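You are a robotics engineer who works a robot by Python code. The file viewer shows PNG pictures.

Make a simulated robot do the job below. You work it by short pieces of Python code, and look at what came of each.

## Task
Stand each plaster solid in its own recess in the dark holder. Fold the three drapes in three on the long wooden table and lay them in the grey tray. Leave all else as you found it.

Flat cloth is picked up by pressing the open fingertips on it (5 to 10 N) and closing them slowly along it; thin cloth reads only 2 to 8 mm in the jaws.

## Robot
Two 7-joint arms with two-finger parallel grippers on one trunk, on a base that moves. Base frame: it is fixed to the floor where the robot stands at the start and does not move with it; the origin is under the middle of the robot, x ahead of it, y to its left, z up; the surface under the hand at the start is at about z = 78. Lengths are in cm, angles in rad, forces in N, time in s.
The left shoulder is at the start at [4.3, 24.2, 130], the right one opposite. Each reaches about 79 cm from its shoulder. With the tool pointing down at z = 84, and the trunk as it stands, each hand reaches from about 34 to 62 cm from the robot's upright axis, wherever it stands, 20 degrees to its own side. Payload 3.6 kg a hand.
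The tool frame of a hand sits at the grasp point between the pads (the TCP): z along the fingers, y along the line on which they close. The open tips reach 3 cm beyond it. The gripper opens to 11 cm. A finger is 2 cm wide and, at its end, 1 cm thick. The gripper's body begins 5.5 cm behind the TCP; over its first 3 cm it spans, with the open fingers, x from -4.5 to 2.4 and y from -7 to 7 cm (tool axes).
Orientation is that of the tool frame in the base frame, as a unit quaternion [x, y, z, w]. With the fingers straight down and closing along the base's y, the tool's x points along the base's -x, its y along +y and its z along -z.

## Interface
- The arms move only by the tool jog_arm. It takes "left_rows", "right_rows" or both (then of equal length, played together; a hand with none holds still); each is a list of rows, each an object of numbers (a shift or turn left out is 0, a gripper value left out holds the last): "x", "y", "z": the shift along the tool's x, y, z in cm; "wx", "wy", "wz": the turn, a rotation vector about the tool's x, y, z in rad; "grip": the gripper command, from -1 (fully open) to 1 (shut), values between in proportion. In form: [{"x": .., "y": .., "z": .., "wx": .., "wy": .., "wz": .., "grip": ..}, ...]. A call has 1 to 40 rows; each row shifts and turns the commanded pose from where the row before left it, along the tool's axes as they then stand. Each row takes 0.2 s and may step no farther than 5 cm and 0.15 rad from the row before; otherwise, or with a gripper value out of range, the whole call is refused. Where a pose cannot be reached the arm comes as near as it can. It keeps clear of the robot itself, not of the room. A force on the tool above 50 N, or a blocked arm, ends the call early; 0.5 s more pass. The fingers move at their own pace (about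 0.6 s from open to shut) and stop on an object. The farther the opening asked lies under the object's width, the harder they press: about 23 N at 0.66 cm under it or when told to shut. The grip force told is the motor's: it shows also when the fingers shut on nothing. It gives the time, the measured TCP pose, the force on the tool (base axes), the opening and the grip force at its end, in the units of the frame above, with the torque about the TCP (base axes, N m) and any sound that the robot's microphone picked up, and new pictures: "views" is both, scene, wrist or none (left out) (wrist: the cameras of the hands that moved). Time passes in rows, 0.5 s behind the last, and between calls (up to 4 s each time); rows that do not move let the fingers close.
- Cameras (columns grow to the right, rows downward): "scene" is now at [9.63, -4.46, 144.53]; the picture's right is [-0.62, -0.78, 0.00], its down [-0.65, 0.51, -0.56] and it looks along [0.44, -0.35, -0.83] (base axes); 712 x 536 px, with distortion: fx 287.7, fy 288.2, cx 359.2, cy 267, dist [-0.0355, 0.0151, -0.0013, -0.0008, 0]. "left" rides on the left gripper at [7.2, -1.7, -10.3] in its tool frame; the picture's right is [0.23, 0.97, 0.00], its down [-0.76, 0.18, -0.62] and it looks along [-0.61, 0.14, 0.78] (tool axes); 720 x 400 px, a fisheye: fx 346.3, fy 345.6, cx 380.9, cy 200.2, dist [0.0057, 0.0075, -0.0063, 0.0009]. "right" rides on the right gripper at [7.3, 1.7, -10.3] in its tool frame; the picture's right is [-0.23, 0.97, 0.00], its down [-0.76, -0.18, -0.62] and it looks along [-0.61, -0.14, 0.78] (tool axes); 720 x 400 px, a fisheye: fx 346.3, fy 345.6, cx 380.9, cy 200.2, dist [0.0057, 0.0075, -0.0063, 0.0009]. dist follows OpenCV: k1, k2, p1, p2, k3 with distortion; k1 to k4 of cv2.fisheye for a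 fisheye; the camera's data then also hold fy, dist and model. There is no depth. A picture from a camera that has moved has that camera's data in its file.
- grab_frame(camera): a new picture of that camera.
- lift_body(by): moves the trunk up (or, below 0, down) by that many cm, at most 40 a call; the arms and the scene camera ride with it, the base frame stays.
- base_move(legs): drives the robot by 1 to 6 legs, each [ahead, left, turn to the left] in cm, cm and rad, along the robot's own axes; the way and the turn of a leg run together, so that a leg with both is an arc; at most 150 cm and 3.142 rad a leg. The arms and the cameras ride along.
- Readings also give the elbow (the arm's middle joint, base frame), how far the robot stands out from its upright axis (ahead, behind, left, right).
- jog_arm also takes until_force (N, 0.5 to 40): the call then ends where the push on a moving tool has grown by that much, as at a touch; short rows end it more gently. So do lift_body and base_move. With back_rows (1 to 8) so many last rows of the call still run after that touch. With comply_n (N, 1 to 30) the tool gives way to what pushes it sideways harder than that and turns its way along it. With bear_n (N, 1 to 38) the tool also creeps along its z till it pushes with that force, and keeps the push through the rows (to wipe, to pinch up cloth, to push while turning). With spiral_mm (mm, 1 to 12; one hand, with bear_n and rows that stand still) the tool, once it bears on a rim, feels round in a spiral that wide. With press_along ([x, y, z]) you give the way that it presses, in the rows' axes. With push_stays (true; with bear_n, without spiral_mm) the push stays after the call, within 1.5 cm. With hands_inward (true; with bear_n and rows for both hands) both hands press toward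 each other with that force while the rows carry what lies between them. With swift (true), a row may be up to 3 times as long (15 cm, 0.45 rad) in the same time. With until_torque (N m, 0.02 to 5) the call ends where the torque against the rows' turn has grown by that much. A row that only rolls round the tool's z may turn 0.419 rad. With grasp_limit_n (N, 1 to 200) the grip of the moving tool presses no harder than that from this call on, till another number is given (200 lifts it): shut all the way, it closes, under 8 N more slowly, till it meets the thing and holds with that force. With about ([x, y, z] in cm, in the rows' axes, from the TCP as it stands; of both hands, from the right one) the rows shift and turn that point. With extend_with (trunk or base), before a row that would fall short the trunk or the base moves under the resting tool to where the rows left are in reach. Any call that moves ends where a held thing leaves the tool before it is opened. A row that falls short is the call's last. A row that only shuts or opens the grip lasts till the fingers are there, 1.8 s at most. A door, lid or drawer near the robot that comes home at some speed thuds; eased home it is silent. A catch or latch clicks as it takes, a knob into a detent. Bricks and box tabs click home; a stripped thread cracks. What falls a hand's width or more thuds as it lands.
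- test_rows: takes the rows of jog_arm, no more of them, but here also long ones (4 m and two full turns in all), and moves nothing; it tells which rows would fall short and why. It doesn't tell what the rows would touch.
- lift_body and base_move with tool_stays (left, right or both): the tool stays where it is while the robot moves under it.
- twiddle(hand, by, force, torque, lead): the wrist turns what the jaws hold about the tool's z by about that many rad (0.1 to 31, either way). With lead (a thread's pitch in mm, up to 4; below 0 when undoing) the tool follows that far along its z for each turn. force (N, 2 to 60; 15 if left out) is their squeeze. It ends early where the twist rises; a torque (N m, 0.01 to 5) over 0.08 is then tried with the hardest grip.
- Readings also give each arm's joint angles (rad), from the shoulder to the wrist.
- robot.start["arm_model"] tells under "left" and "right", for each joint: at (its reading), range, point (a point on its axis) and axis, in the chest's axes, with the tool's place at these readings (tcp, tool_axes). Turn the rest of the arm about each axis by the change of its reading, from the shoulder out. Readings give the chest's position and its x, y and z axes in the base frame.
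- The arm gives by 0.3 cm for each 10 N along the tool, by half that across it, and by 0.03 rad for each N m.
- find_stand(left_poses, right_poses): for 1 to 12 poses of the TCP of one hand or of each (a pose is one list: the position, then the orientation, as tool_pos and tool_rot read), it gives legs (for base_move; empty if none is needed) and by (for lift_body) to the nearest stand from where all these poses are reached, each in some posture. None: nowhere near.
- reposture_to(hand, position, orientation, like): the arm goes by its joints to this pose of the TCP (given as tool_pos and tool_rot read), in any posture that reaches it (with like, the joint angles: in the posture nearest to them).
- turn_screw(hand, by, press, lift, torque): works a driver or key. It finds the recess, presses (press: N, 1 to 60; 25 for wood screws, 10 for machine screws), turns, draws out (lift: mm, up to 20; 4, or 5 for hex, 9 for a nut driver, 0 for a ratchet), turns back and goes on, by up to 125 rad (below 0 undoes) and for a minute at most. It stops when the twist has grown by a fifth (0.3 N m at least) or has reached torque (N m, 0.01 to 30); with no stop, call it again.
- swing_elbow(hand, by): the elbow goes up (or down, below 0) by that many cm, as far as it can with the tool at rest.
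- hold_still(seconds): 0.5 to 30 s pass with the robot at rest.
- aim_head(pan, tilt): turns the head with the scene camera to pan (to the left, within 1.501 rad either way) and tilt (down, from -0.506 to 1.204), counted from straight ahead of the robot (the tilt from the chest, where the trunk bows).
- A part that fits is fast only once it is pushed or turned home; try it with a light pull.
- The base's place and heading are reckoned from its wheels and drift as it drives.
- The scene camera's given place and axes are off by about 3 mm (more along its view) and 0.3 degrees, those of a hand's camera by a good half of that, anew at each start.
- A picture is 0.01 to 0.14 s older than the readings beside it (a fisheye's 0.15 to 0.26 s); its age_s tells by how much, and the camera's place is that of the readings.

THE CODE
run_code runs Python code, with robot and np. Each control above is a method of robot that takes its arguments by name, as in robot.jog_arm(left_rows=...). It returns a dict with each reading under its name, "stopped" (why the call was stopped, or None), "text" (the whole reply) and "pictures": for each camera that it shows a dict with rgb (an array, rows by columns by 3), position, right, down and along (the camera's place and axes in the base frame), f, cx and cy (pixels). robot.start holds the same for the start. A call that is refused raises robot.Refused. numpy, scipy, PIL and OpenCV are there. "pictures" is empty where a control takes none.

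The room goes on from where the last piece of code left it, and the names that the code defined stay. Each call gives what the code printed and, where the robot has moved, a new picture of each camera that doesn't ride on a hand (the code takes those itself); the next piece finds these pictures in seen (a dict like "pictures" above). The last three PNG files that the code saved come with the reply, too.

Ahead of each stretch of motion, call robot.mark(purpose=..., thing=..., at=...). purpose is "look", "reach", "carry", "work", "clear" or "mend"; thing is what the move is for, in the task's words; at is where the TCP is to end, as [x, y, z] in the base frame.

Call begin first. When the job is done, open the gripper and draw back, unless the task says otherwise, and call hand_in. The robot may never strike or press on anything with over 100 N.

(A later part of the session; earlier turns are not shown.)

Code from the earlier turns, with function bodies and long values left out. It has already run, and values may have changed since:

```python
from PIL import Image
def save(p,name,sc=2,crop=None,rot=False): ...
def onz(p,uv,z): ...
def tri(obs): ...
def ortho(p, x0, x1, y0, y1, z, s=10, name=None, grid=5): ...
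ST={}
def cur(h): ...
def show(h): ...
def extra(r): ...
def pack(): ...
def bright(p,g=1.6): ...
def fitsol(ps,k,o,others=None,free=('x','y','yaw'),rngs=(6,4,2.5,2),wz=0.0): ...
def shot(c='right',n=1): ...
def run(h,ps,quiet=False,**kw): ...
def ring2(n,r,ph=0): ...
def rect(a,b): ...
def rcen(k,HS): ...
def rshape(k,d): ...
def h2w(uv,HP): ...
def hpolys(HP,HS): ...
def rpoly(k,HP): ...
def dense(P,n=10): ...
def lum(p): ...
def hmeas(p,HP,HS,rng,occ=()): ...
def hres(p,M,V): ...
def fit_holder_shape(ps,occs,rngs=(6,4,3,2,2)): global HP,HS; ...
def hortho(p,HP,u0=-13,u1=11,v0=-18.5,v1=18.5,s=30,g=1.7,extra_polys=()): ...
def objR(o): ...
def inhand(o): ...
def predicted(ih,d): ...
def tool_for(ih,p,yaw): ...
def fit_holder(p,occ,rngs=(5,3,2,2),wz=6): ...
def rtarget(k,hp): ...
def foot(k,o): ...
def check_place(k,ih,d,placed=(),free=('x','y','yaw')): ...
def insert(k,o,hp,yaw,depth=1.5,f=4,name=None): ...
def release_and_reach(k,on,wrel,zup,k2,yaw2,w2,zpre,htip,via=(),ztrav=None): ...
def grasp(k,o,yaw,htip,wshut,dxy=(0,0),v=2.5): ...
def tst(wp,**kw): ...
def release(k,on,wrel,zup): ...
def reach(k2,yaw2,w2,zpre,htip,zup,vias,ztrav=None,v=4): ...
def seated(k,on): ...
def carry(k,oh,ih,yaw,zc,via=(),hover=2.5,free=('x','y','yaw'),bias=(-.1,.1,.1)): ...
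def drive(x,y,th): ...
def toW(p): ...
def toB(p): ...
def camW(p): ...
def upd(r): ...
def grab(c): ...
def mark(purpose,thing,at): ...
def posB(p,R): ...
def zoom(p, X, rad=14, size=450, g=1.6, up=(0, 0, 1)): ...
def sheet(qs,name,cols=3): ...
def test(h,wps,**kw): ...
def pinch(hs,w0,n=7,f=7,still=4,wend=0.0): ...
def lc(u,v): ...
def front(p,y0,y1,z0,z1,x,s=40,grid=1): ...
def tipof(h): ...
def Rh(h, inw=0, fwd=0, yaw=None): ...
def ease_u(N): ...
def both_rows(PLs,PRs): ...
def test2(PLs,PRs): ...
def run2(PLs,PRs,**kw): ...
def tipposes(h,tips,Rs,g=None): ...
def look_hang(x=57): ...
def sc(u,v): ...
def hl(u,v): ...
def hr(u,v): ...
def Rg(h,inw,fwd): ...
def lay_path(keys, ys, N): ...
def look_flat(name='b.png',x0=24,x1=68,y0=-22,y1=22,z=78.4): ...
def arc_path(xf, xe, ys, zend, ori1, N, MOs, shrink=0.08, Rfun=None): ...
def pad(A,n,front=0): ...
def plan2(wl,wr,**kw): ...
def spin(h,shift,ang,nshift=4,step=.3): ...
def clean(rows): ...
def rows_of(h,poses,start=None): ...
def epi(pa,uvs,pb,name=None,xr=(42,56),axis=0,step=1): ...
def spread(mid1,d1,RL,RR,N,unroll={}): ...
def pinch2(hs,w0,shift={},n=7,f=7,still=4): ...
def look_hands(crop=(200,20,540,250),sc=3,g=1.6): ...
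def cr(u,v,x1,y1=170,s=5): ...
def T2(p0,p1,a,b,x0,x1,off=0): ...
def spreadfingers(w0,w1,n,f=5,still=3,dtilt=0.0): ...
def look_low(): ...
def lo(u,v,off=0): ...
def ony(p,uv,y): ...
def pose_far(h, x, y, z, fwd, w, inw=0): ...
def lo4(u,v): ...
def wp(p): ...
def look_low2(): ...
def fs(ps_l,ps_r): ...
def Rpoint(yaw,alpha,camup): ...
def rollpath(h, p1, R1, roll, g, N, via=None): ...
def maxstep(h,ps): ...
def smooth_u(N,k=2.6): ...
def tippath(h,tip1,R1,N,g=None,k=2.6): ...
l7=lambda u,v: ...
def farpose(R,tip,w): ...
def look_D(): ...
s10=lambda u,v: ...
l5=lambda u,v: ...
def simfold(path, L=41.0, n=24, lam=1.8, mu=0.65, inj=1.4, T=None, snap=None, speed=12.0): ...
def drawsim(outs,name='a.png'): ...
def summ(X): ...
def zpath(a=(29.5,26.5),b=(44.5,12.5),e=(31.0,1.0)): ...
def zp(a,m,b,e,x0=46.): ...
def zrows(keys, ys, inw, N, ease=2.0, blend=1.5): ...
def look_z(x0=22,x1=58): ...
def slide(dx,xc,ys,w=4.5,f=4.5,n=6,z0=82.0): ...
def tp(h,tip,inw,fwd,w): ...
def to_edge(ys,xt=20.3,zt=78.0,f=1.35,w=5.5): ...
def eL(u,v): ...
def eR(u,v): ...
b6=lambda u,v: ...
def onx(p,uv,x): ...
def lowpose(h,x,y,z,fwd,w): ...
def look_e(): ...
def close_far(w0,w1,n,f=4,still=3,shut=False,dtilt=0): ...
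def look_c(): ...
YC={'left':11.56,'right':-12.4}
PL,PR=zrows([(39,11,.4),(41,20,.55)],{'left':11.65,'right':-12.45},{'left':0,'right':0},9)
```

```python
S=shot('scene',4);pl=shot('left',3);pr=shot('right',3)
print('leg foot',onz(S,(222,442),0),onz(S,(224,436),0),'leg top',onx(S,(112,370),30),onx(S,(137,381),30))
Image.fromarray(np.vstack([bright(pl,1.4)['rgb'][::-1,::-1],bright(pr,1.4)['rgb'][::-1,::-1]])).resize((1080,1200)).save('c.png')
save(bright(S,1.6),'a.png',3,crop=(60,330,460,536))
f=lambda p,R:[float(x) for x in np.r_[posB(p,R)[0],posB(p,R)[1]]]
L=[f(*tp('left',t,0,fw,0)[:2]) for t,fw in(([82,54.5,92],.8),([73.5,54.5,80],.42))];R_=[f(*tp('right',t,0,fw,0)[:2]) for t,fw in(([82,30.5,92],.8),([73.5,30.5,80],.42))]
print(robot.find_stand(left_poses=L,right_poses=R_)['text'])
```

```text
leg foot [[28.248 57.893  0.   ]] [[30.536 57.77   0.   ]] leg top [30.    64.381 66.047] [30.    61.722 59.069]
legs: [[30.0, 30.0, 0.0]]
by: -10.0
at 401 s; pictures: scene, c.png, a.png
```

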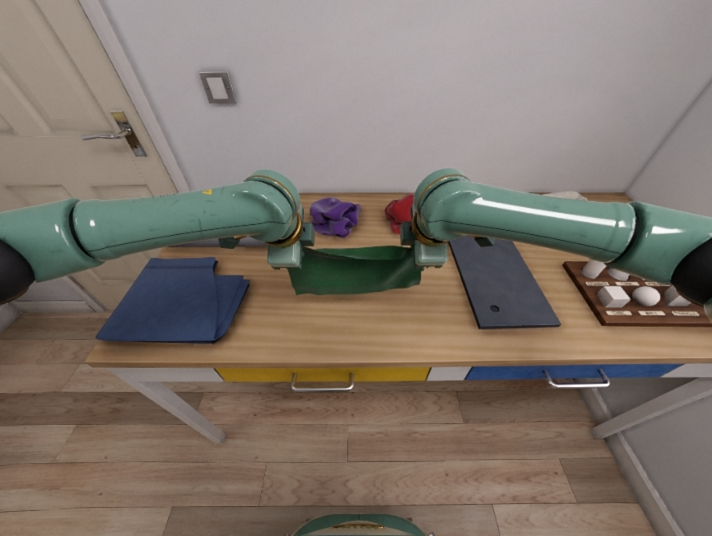

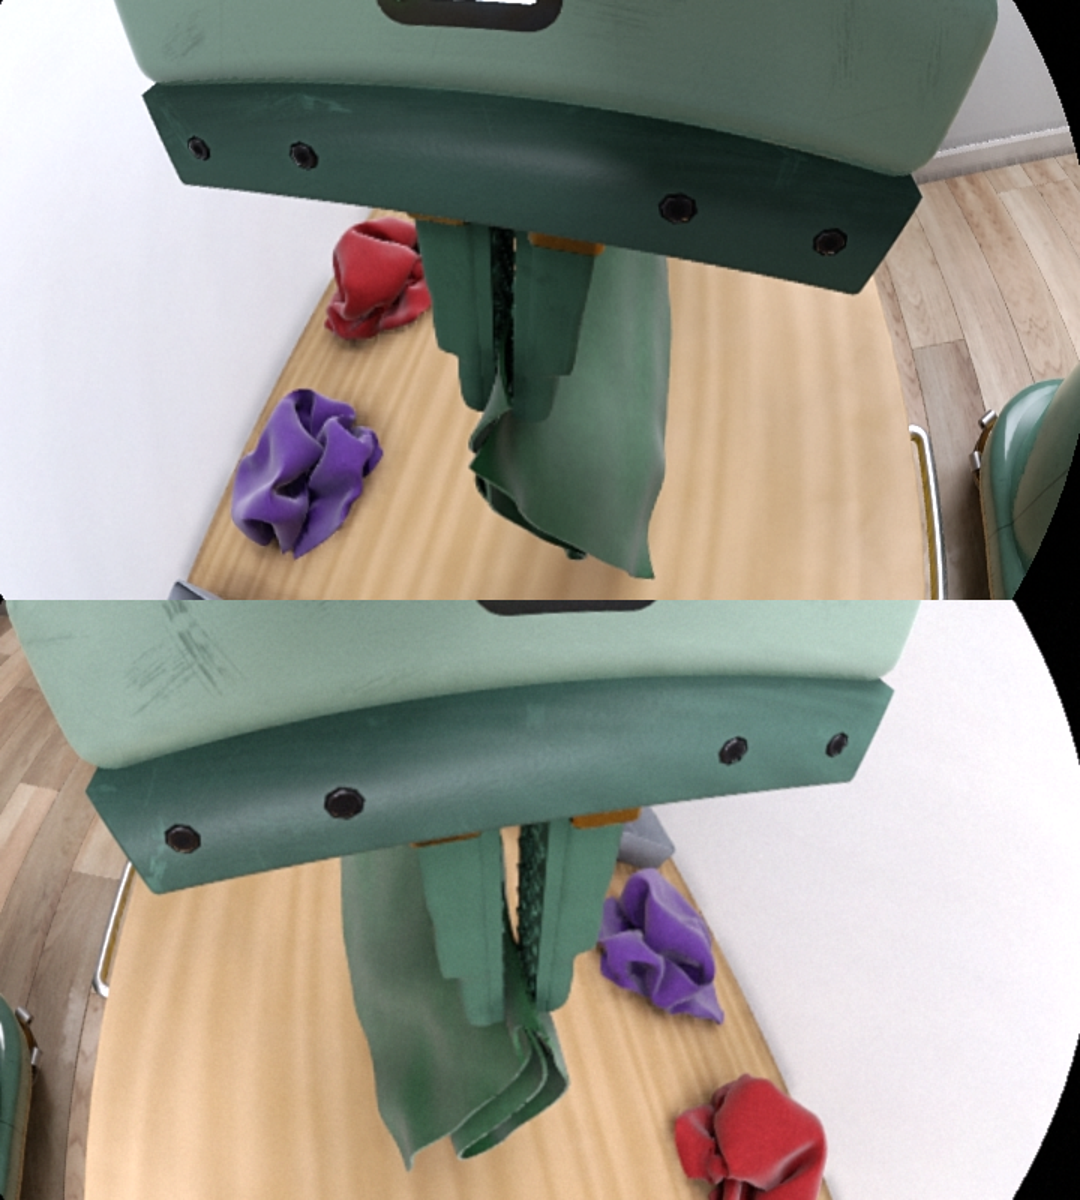

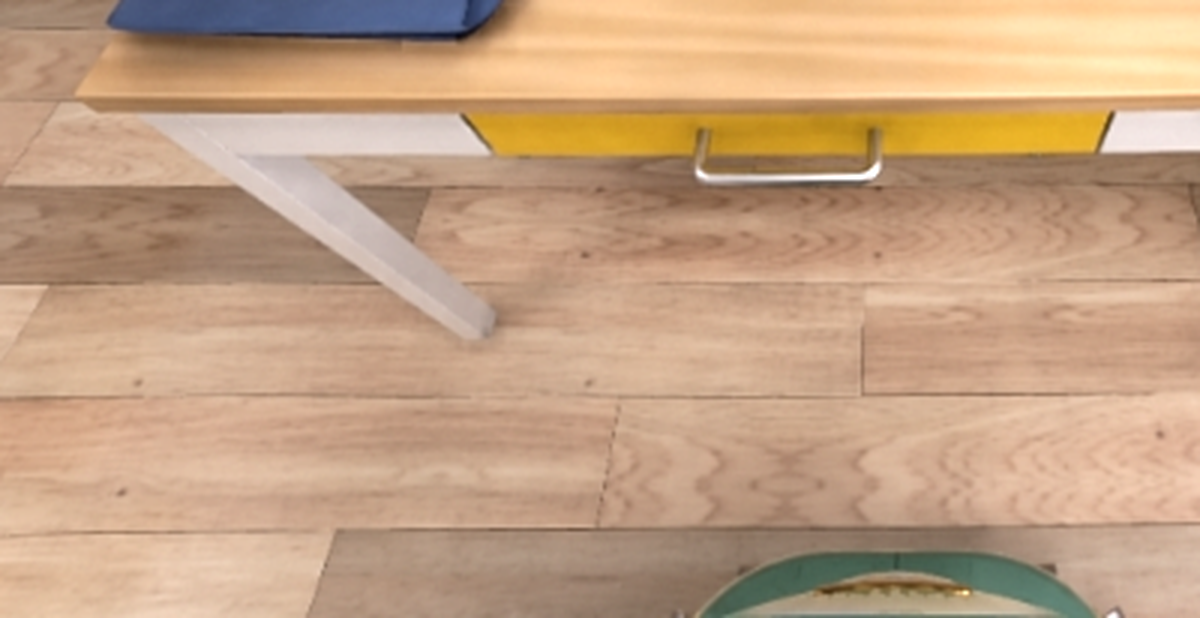

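```python
for z in(10,20,30,75): print(z,onz(S,(358,513.8),z).round(1),onz(S,(411,518.5),z).round(1),onz(S,(433,533),z).round(1))
print(S['position'])
print(tri([(S,(410,519)),(pl,hl(977,462))]),tri([(S,(432,533)),(pl,hl(988,418))]))
print(tri([(S,(308,519)),(pr,hr(36,1057))]),tri([(S,(286,533)),(pr,hr(24,1015))]))
```

```text
10 [[ 4.5  0.1 10. ]] [[  3.2 -17.9  10. ]] [[ -0.5 -24.7  10. ]]
20 [[ 3.9  0.  20. ]] [[  2.8 -16.5  20. ]] [[ -0.6 -22.8  20. ]]
30 [[ 3.4  0.  30. ]] [[  2.3 -15.2  30. ]] [[ -0.8 -20.9  30. ]]
75 [[ 1.1 -0.1 75. ]] [[ 0.5 -8.9 75. ]] [[ -1.3 -12.3  75. ]]
[ -2.122  -0.277 137.88 ]
(array([  2.603, -16.62 ,  12.622]), [array([-1.6,  1.3]), array([1.3, 1.9])]) (array([ -0.708, -23.142,  15.385]), [array([-0.7,  0.6]), array([0.6, 0.8])])
(array([ 2.534, 15.824, 13.514]), [array([2. , 1.7]), array([-1.7,  2.3])]) (array([-0.854, 22.123, 16.093]), [array([1.6, 1.5]), array([-1.4,  1.8])])
at 401 s; pictures: none, as the robot has not moved
```

```python
mark('carry','green drape',cur('left')[0]+[19.7,42.5,0])
r=upd(robot.base_move(legs=drive(3,42,0)));print(ST['robot x, y, heading'],ST['stopped']);extra(r)
r=upd(robot.lift_body(by=-8,tool_stays='both'));show('left');show('right');extra(r)
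S=shot('scene',5);pl=shot('left',3);pr=shot('right',3)
Image.fromarray(np.vstack([bright(pl,1.4)['rgb'][::-1,::-1],bright(pr,1.4)['rgb'][::-1,::-1]])).resize((1080,1200)).save('c.png')
```

```text
[2.34, 41.73, 0.006] None
t 406.1 stop None left pos [58.38, 53.88, 100.93] rot [0.679, 0.6824, 0.1899, 0.193] F [0.03, -0.2, -0.8] T [0.02, 0.0, 0.01] w 0.31 gf 23.2 q [1.794, 0.59, -1.506, 1.913, 1.662, -1.812, 0.325] elb [38.51, 81.04, 115.09] chest [9.24, 41.8, 114.33]
t 406.1 stop None right pos [58.49, 29.86, 100.81] rot [-0.6816, 0.6792, -0.1919, 0.1929] F [-0.77, -0.3, -0.6] T [0.03, -0.1, 0.02] w 0.7 gf 13.4 q [1.756, 0.593, -1.464, 1.916, 1.655, -1.852, 0.325] elb [38.78, 2.72, 114.1] chest [9.24, 41.8, 114.33]
at 407 s; pictures: scene, c.png
```

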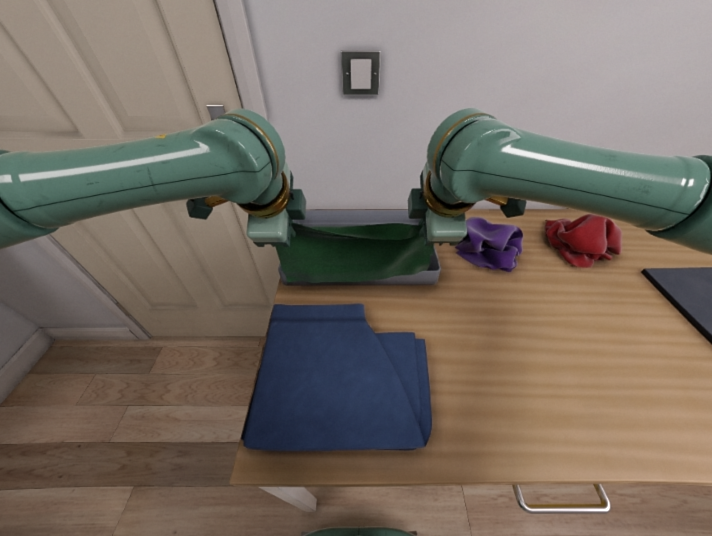

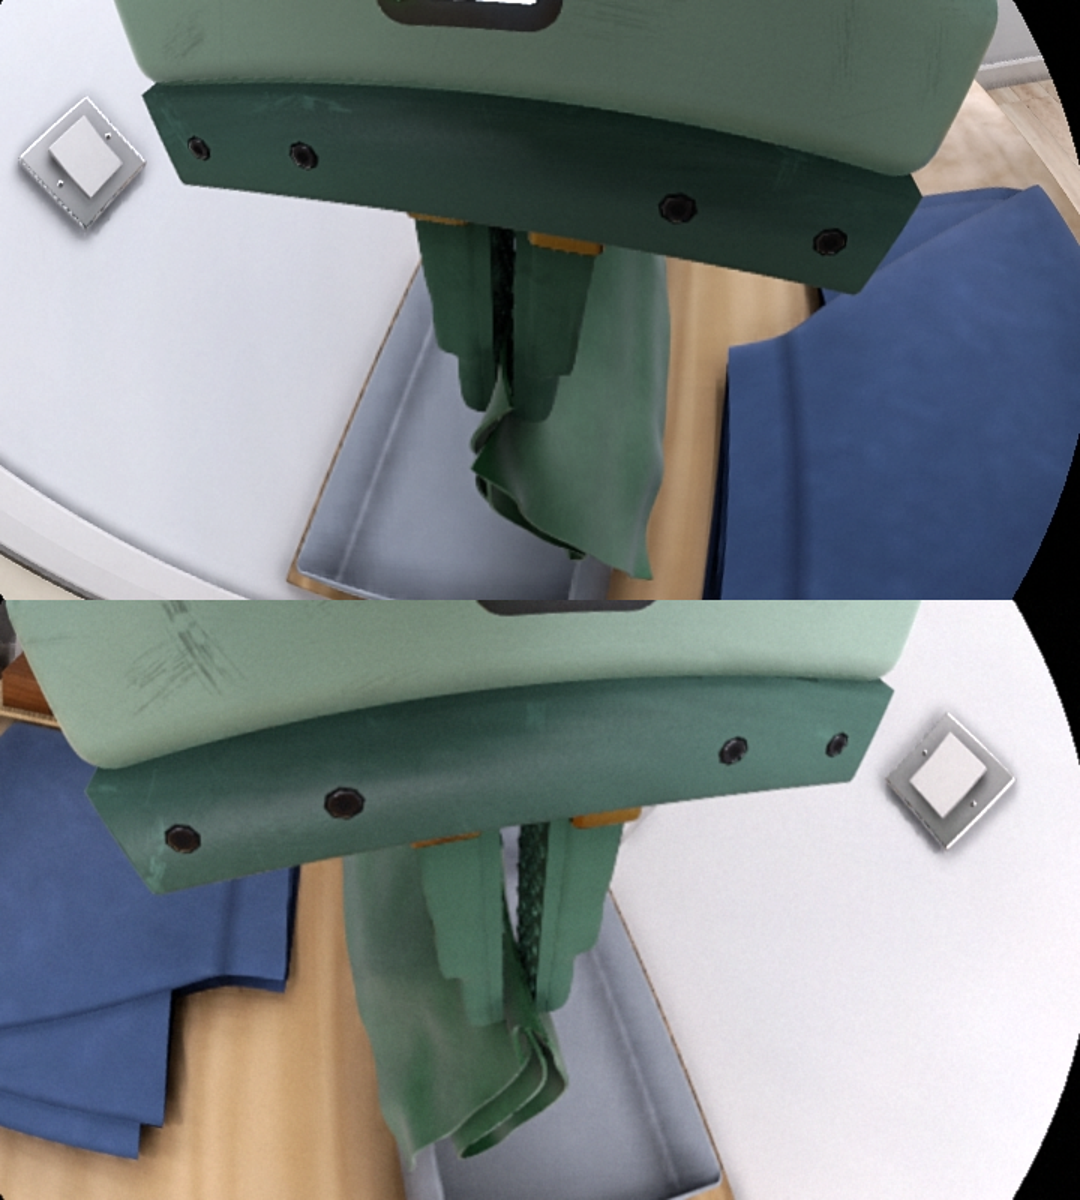

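```python
for z,nm in((83.0,'a.png'),(78.8,'b.png')):
    ortho(bright(pl,1.4),60,98,42,66,z,s=22,name='t1.png',grid=2);ortho(bright(pr,1.4),60,98,18,42,z,s=22,name='t2.png',grid=2)
    Image.fromarray(np.hstack([np.array(Image.open('t1.png')),np.array(Image.open('t2.png'))])).save(nm)
import os;os.remove('t1.png');os.remove('t2.png')
save(bright(S,1.5),'c.png',5,crop=(250,190,470,310))
```

```text
at 407 s; pictures: a.png, b.png, c.png
```

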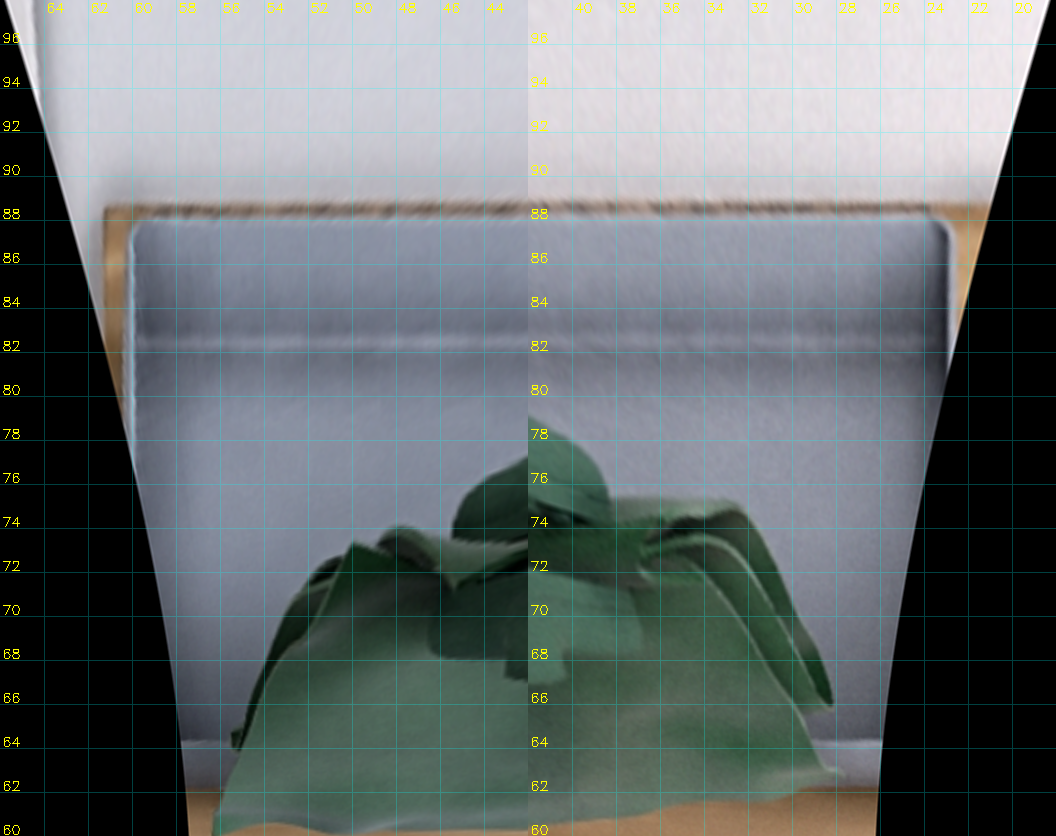

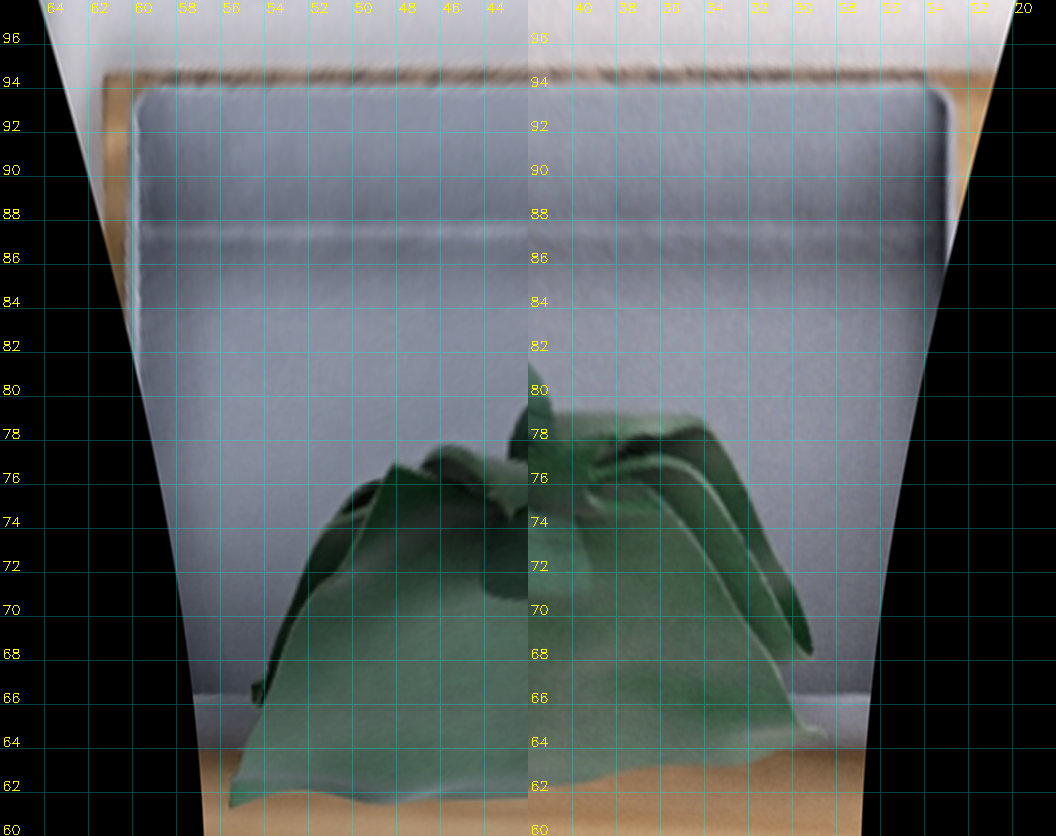

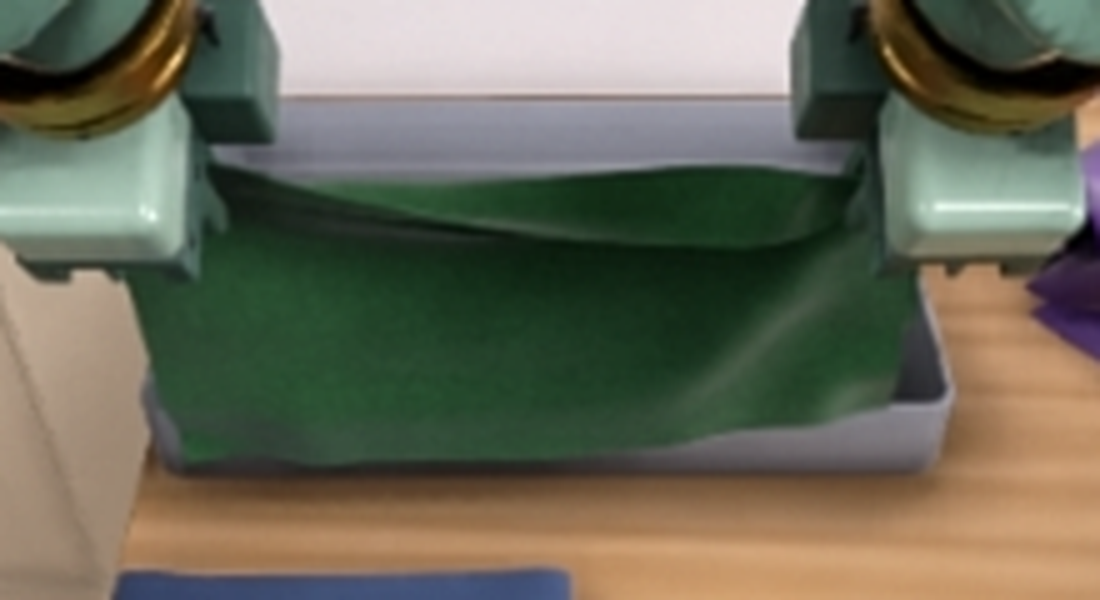

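```python
print(tri([(S,(250+182/5,190+458/5)),(pl,hl(652,577))]),tri([(S,(250+888/5,190+405/5)),(pr,hr(410,1170))]),tipof('left'),tipof('right'))
YT={'left':53.3,'right':29.1};I0={'left':0,'right':0}
kt=[(76,19,.8),(84.0,15.5,.95),(84.0,12.5,.95),(79,10.2,.75),(75,6.5,.55),(72.5,2.2,.42)]
PL,PR=zrows(kt,YT,I0,24);print(maxstep('left',PL));test2(PL,PR)
for lam,mu in[(1.8,.5),(1.4,.4)]:
    o=simfold([(84,15.1,.95)]+[(a,b-.4,c) for a,b,c in kt[2:]],L=13,n=8,lam=lam,mu=mu,inj=1.7);print(summ(o[-1]))
```

```text
(array([59.036, 56.776, 85.539]), [array([ 0.3, -0.3]), array([-0.9, -1. ])]) (array([61.838, 27.344, 85.48 ]), [array([0.7, 0.7]), array([-1.9,  2.1])]) [59.944 53.871 98.37 ] [60.061 29.867 98.254]
(np.float64(0.0698197366228777), np.float64(1.8779047583407882))
24 rows: every row is in reach
('edge 71.8', 'turns', [], 'end 83.1', 'maxz 0.5')
('edge 71.8', 'turns', [], 'end 82.8', 'maxz 0.4')
at 407 s; pictures: scene
```

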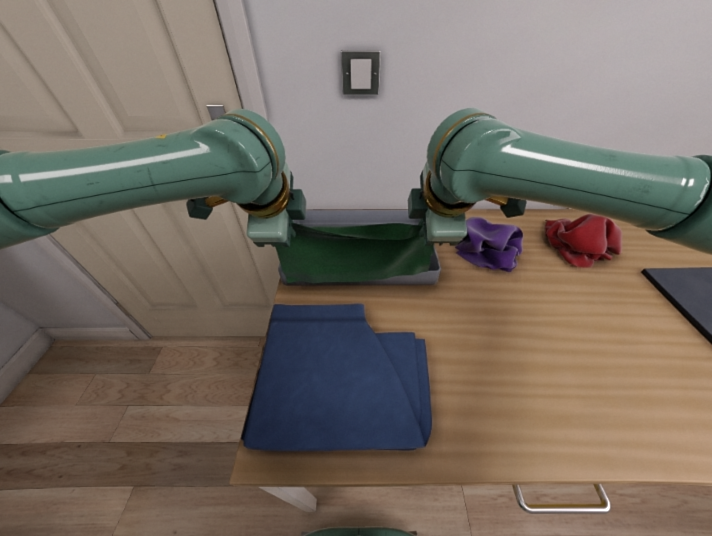

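```python
kt=[(74,19.8,.8),(84.0,17.2,.9),(84.2,13.8,.9),(78.5,11.3,.7),(76.5,9.3,.6)]
PL,PR=zrows(kt,YT,I0,20,blend=2)
def look_t():
    S=shot('scene',5);pl=shot('left',3);pr=shot('right',3)
    a=np.vstack([bright(pl,1.8)['rgb'][0:210,200:560][::-1,::-1],bright(pr,1.7)['rgb'][0:210,200:560][::-1,::-1]])
    Image.fromarray(a).resize((1080,1260),Image.LANCZOS).save('c.png')
    ortho(bright(S,1.6),58,96,18,66,79.3,s=22,name='b.png',grid=2);return S,pl,pr
if test2(PL,PR):
    mark('carry','green drape',PL[-1][0]);run2(PL,PR);S,pl,pr=look_t()
```

```text
20 rows: every row is in reach
t 411.3 stop None left pos [74.75, 53.38, 89.94] rot [0.6757, 0.6744, 0.2102, 0.2108] F [0.04, -0.3, -0.8] T [0.03, -0.06, 0.01] w 0.29 gf 22.9 q [1.548, 0.258, -1.454, 1.038, 1.269, -1.299, -0.319] elb [41.3, 71.32, 107.81] chest [9.23, 41.8, 114.33]
t 411.3 stop None right pos [74.81, 29.02, 89.96] rot [-0.6761, 0.6744, -0.2098, 0.21] F [-0.66, -0.39, -0.5] T [0.05, -0.13, 0.03] w 0.65 gf 12.3 q [1.524, 0.3, -1.408, 1.068, 1.251, -1.319, -0.335] elb [41.16, 11.29, 107.2] chest [9.23, 41.8, 114.33]
  >> left joints allow a turn about the tool's z of: [2.618, -3.491]
  >> right joints allow a turn about the tool's z of: [3.491, -2.618]
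at 411 s; pictures: scene, c.png, b.png
```

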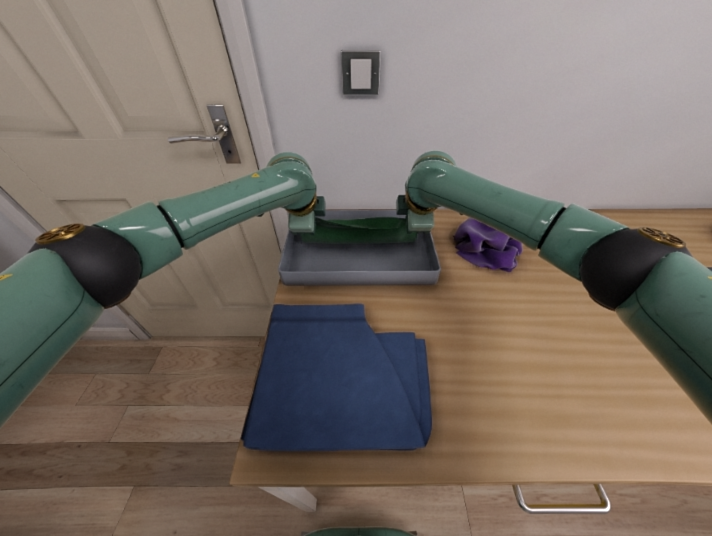

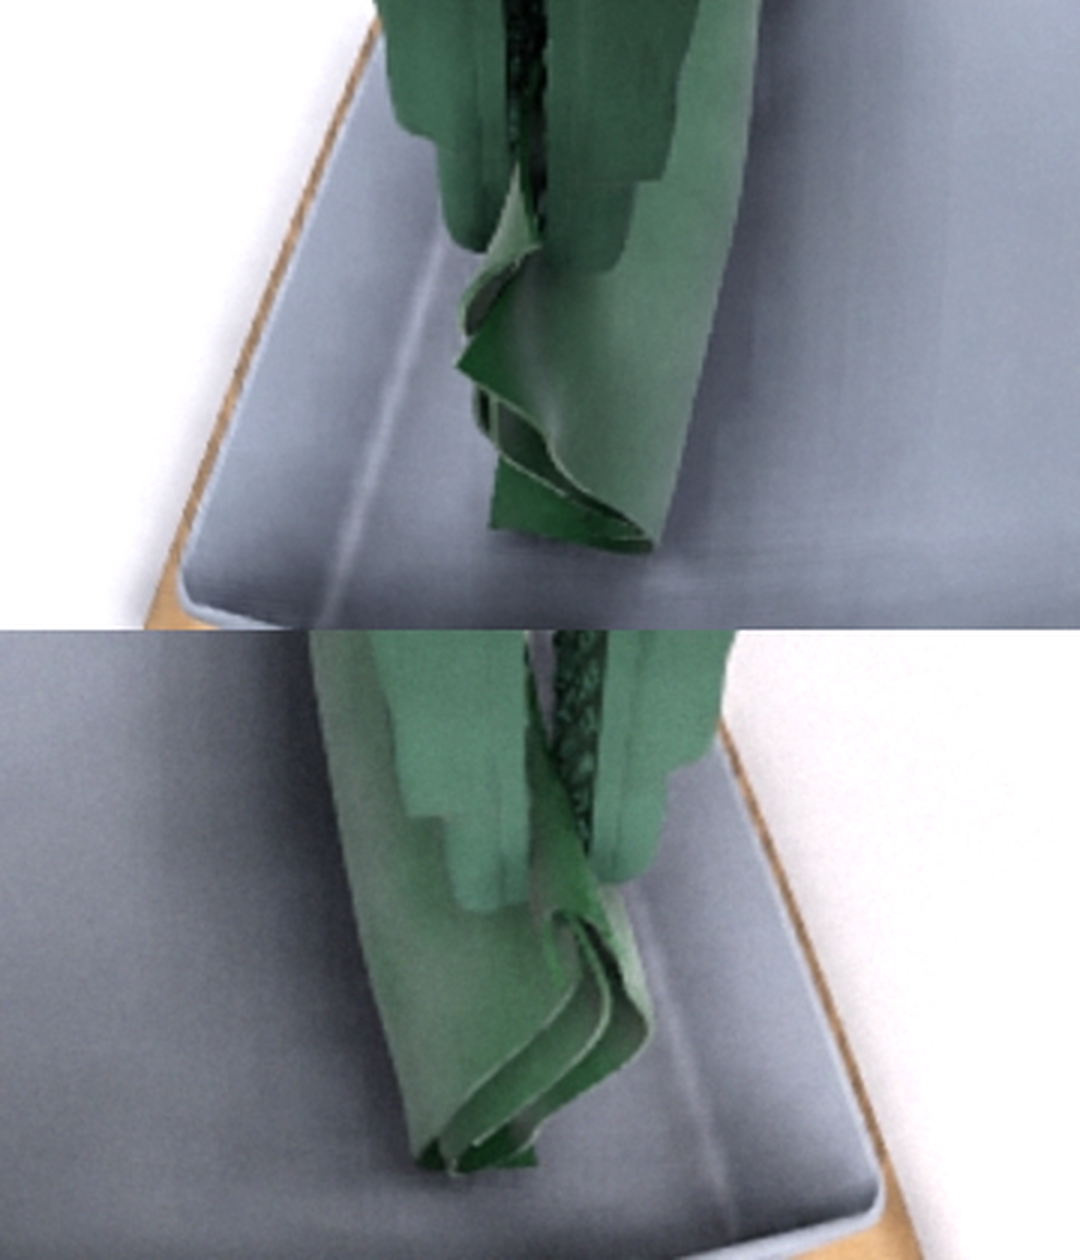

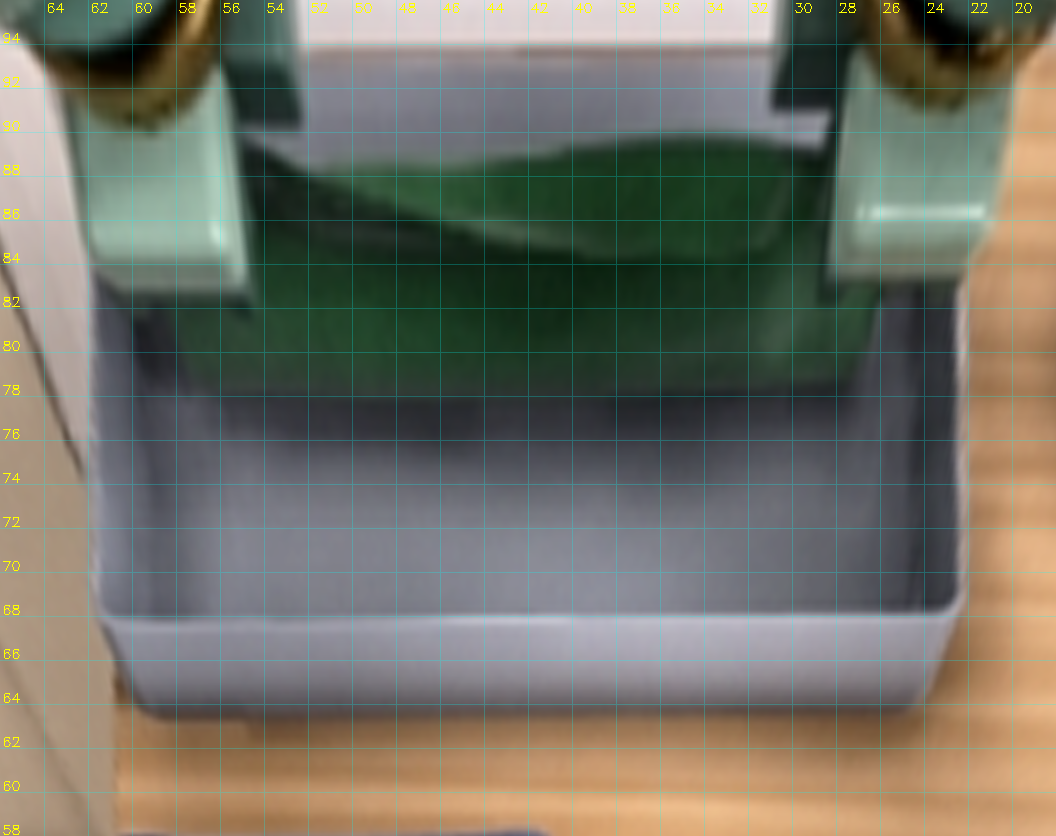

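```python
t3=lambda u,v,off=0:(559.5-u/3,209.5-(v-off)/3)
print(onz(pl,t3(492,527),78.9),onz(pr,t3(537,1165,630),78.9))
kt=[(73.2,5.6,.5),(71.2,2.8,.45),(70.6,1.9,.45)]
PL,PR=zrows(kt,{'left':53.4,'right':29.0},I0,8,blend=1)
if test2(PL,PR):
    mark('carry','green drape',PL[-1][0]);run2(PL,PR,until_force=6);S,pl,pr=look_t()
```

```text
[[82.821 56.298 78.9  ]] [[81.67  26.048 78.9  ]]
8 rows: every row is in reach
t 415.4 stop None left pos [69.28, 53.45, 82.88] rot [0.6884, 0.691, 0.1554, 0.1562] F [-0.06, -0.31, -0.4] T [-0.0, -0.05, 0.0] w 0.29 gf 22.7 q [1.44, 0.312, -1.478, 1.161, 1.321, -1.372, -0.234] elb [40.08, 72.98, 104.6] chest [9.22, 41.81, 114.33]
t 415.4 stop None right pos [69.27, 29.05, 83.02] rot [-0.6889, 0.6903, -0.1571, 0.1555] F [-0.59, -0.08, -0.5] T [0.04, -0.11, 0.02] w 0.65 gf 11.7 q [1.415, 0.353, -1.435, 1.196, 1.304, -1.398, -0.241] elb [39.88, 9.71, 104.09] chest [9.22, 41.81, 114.33]
  >> left joints allow a turn about the tool's z of: [2.793, -3.316]
  >> right joints allow a turn about the tool's z of: [3.316, -2.793]
at 416 s; pictures: scene, c.png, b.png
```

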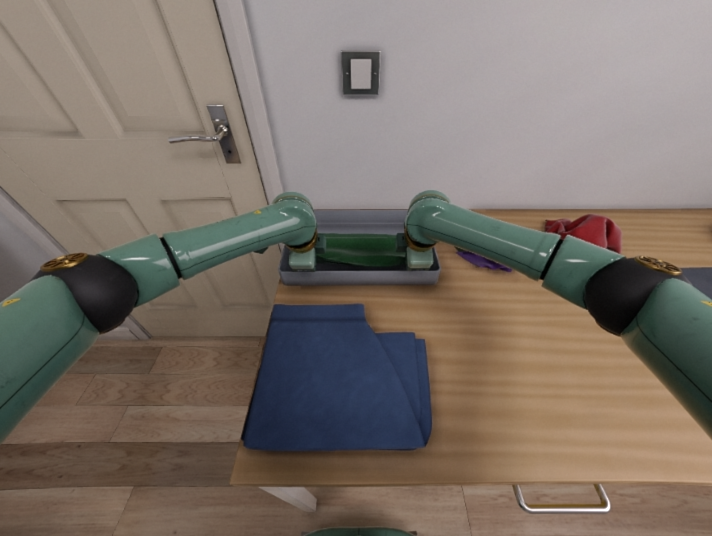

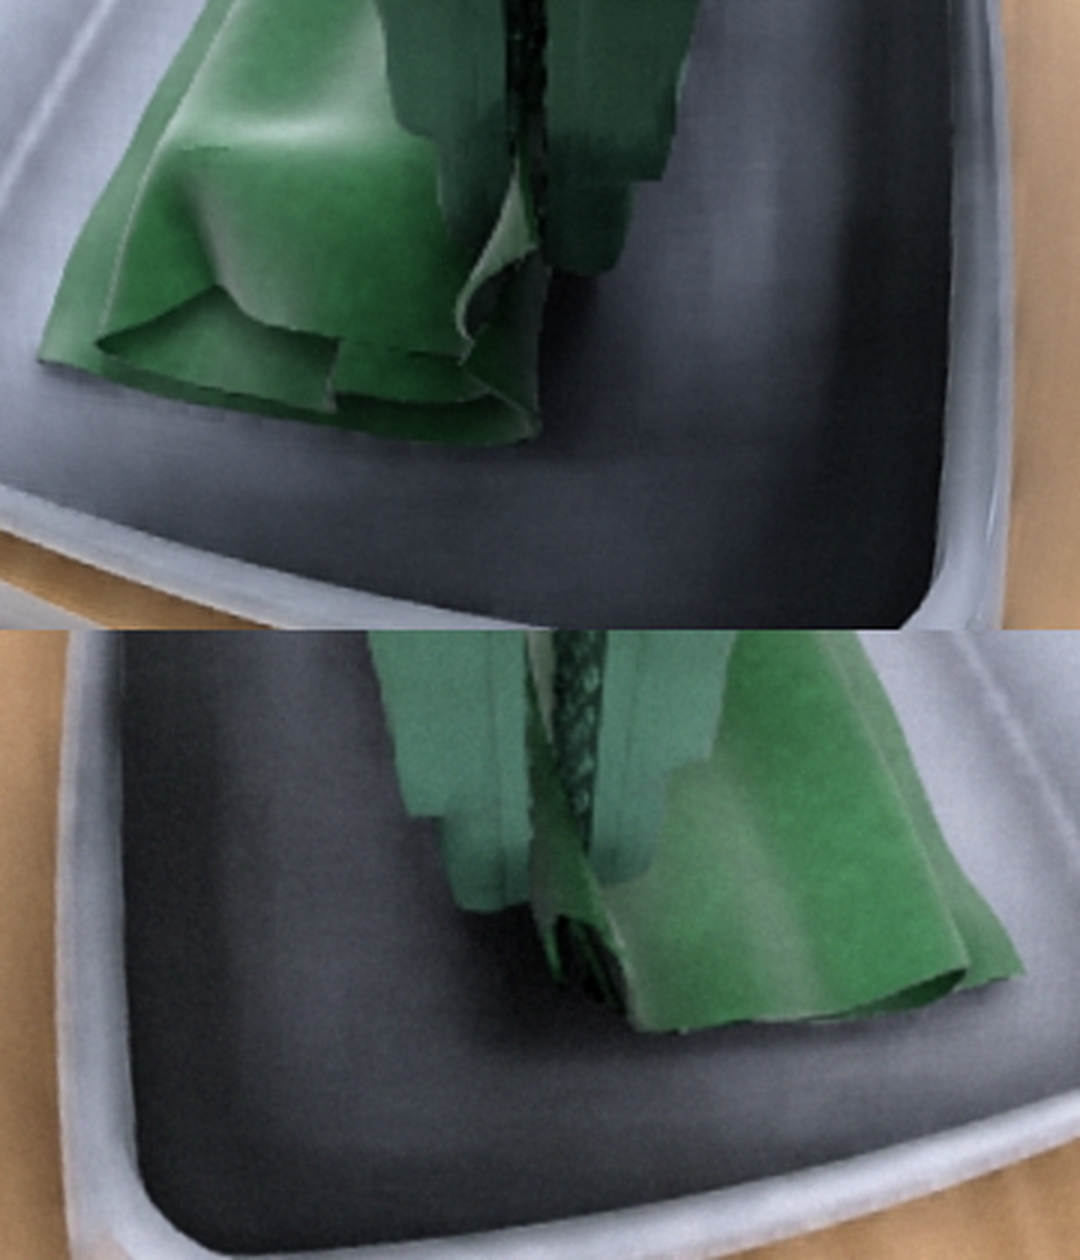

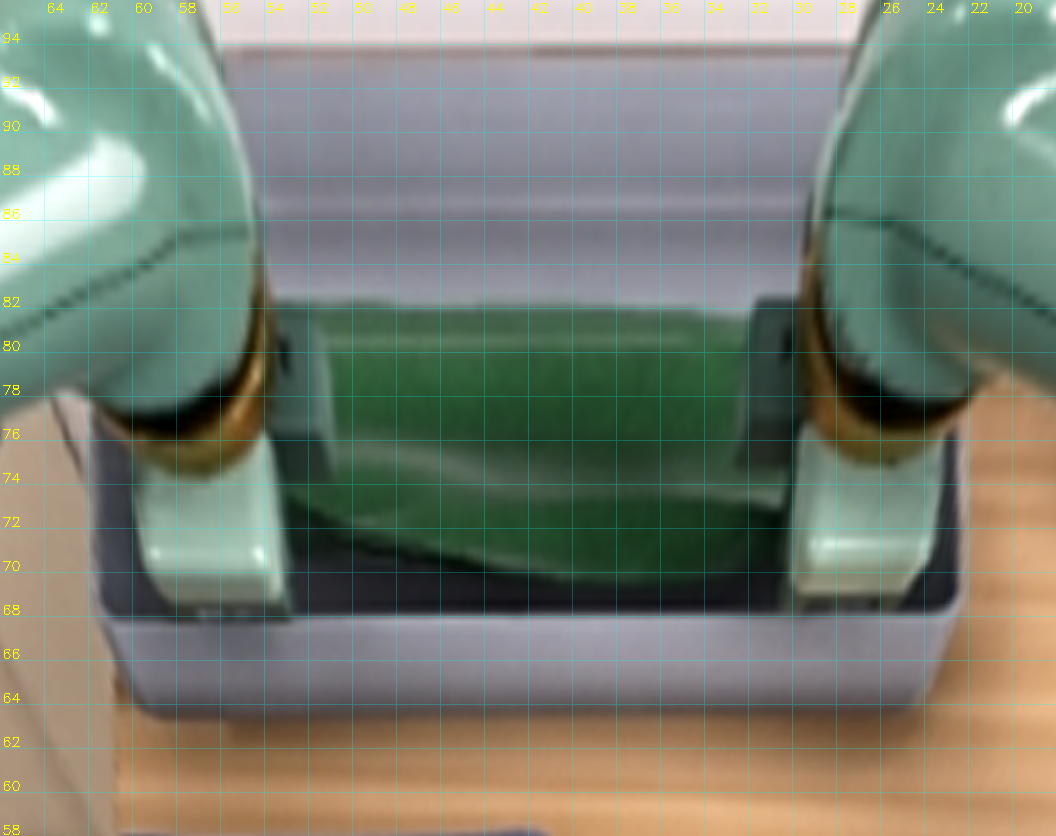

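```python
YT2={'left':53.4,'right':29.0}
K=[(70.7,80.3,.38,1.3),(70.6,80.3,.28,2.0),(70.4,80.3,.2,2.5),(70.0,80.6,.18,2.5),(69.8,81.8,.18,2.5),(70.0,84,.2,2.6),(70.5,86.5,.25,3),(71,88,.3,3.5),(71.2,88.5,.3,3.5)]
PL=[pose_far('left',x,YT2['left'],z,f,w) for x,z,f,w in K];PR=[pose_far('right',x,YT2['right'],z,f,w) for x,z,f,w in K]
if test2(PL,PR):
    mark('clear','green drape',PL[-1][0]);run2(PL,PR);S,pl,pr=look_t()
```

```text
9 rows: every row is in reach
t 417.8 stop None left pos [68.62, 53.29, 90.88] rot [0.6987, 0.6996, 0.106, 0.1053] F [-0.46, -0.36, -0.5] T [0.04, -0.07, 0.01] w 3.54 gf 0.1 q [1.595, 0.298, -1.433, 1.143, 1.663, -1.656, -0.223] elb [41.34, 72.53, 109.31] chest [9.25, 41.79, 114.3]
t 417.8 stop None right pos [68.7, 28.98, 90.84] rot [-0.6998, 0.699, -0.1034, 0.1049] F [-0.56, -0.38, -0.3] T [0.03, -0.09, 0.0] w 3.46 gf 0.0 q [1.573, 0.34, -1.395, 1.166, 1.656, -1.676, -0.239] elb [41.14, 10.09, 108.81] chest [9.25, 41.79, 114.3]
  >> left joints allow a turn about the tool's z of: [2.793, -3.142]
  >> right joints allow a turn about the tool's z of: [3.142, -2.618]
at 418 s; pictures: scene, c.png, b.png
```

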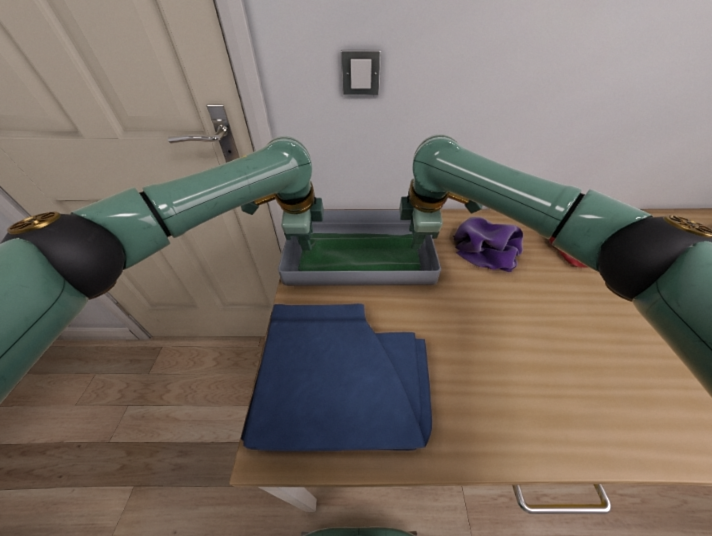

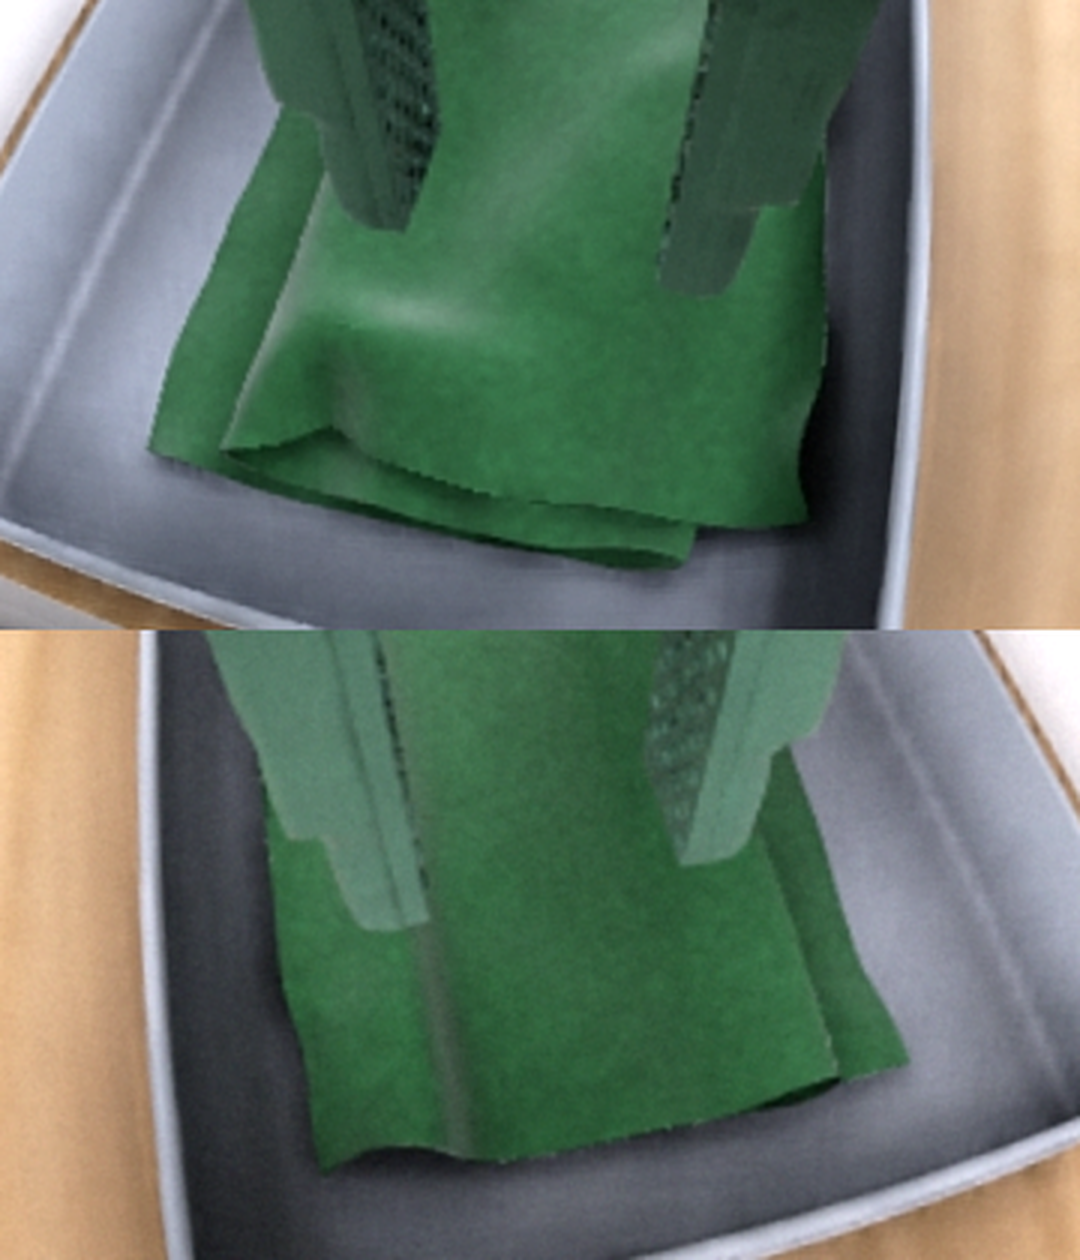

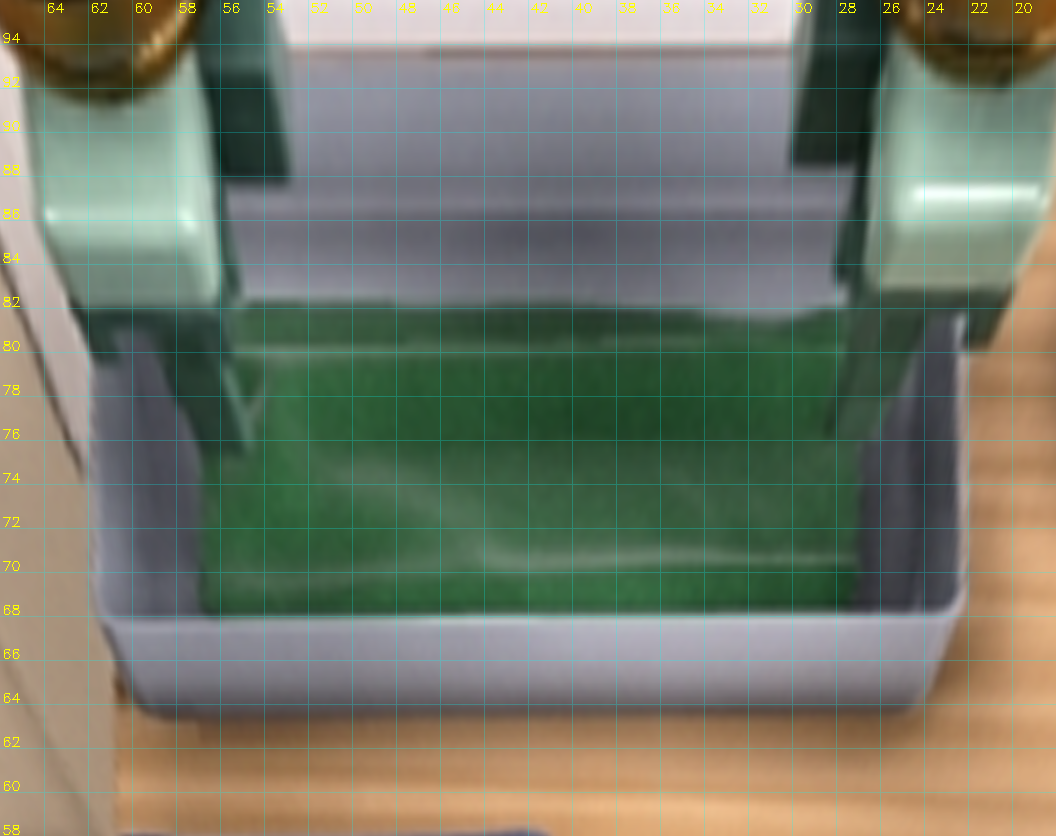

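```python
def ortho2(pl,pr,x0,x1,yl,yr,z,name='a.png',s=30):
    ortho(bright(pl,1.9),x0,x1,yl[0],yl[1],z,s=s,name='t1.png',grid=2);ortho(bright(pr,1.8),x0,x1,yr[0],yr[1],z,s=s,name='t2.png',grid=2)
    Image.fromarray(np.hstack([np.array(Image.open('t1.png')),np.array(Image.open('t2.png'))])).save(name);os.remove('t1.png');os.remove('t2.png')
ortho2(pl,pr,62,90,(42,62),(21,41),79.2)
```

```text
at 418 s; pictures: a.png
```

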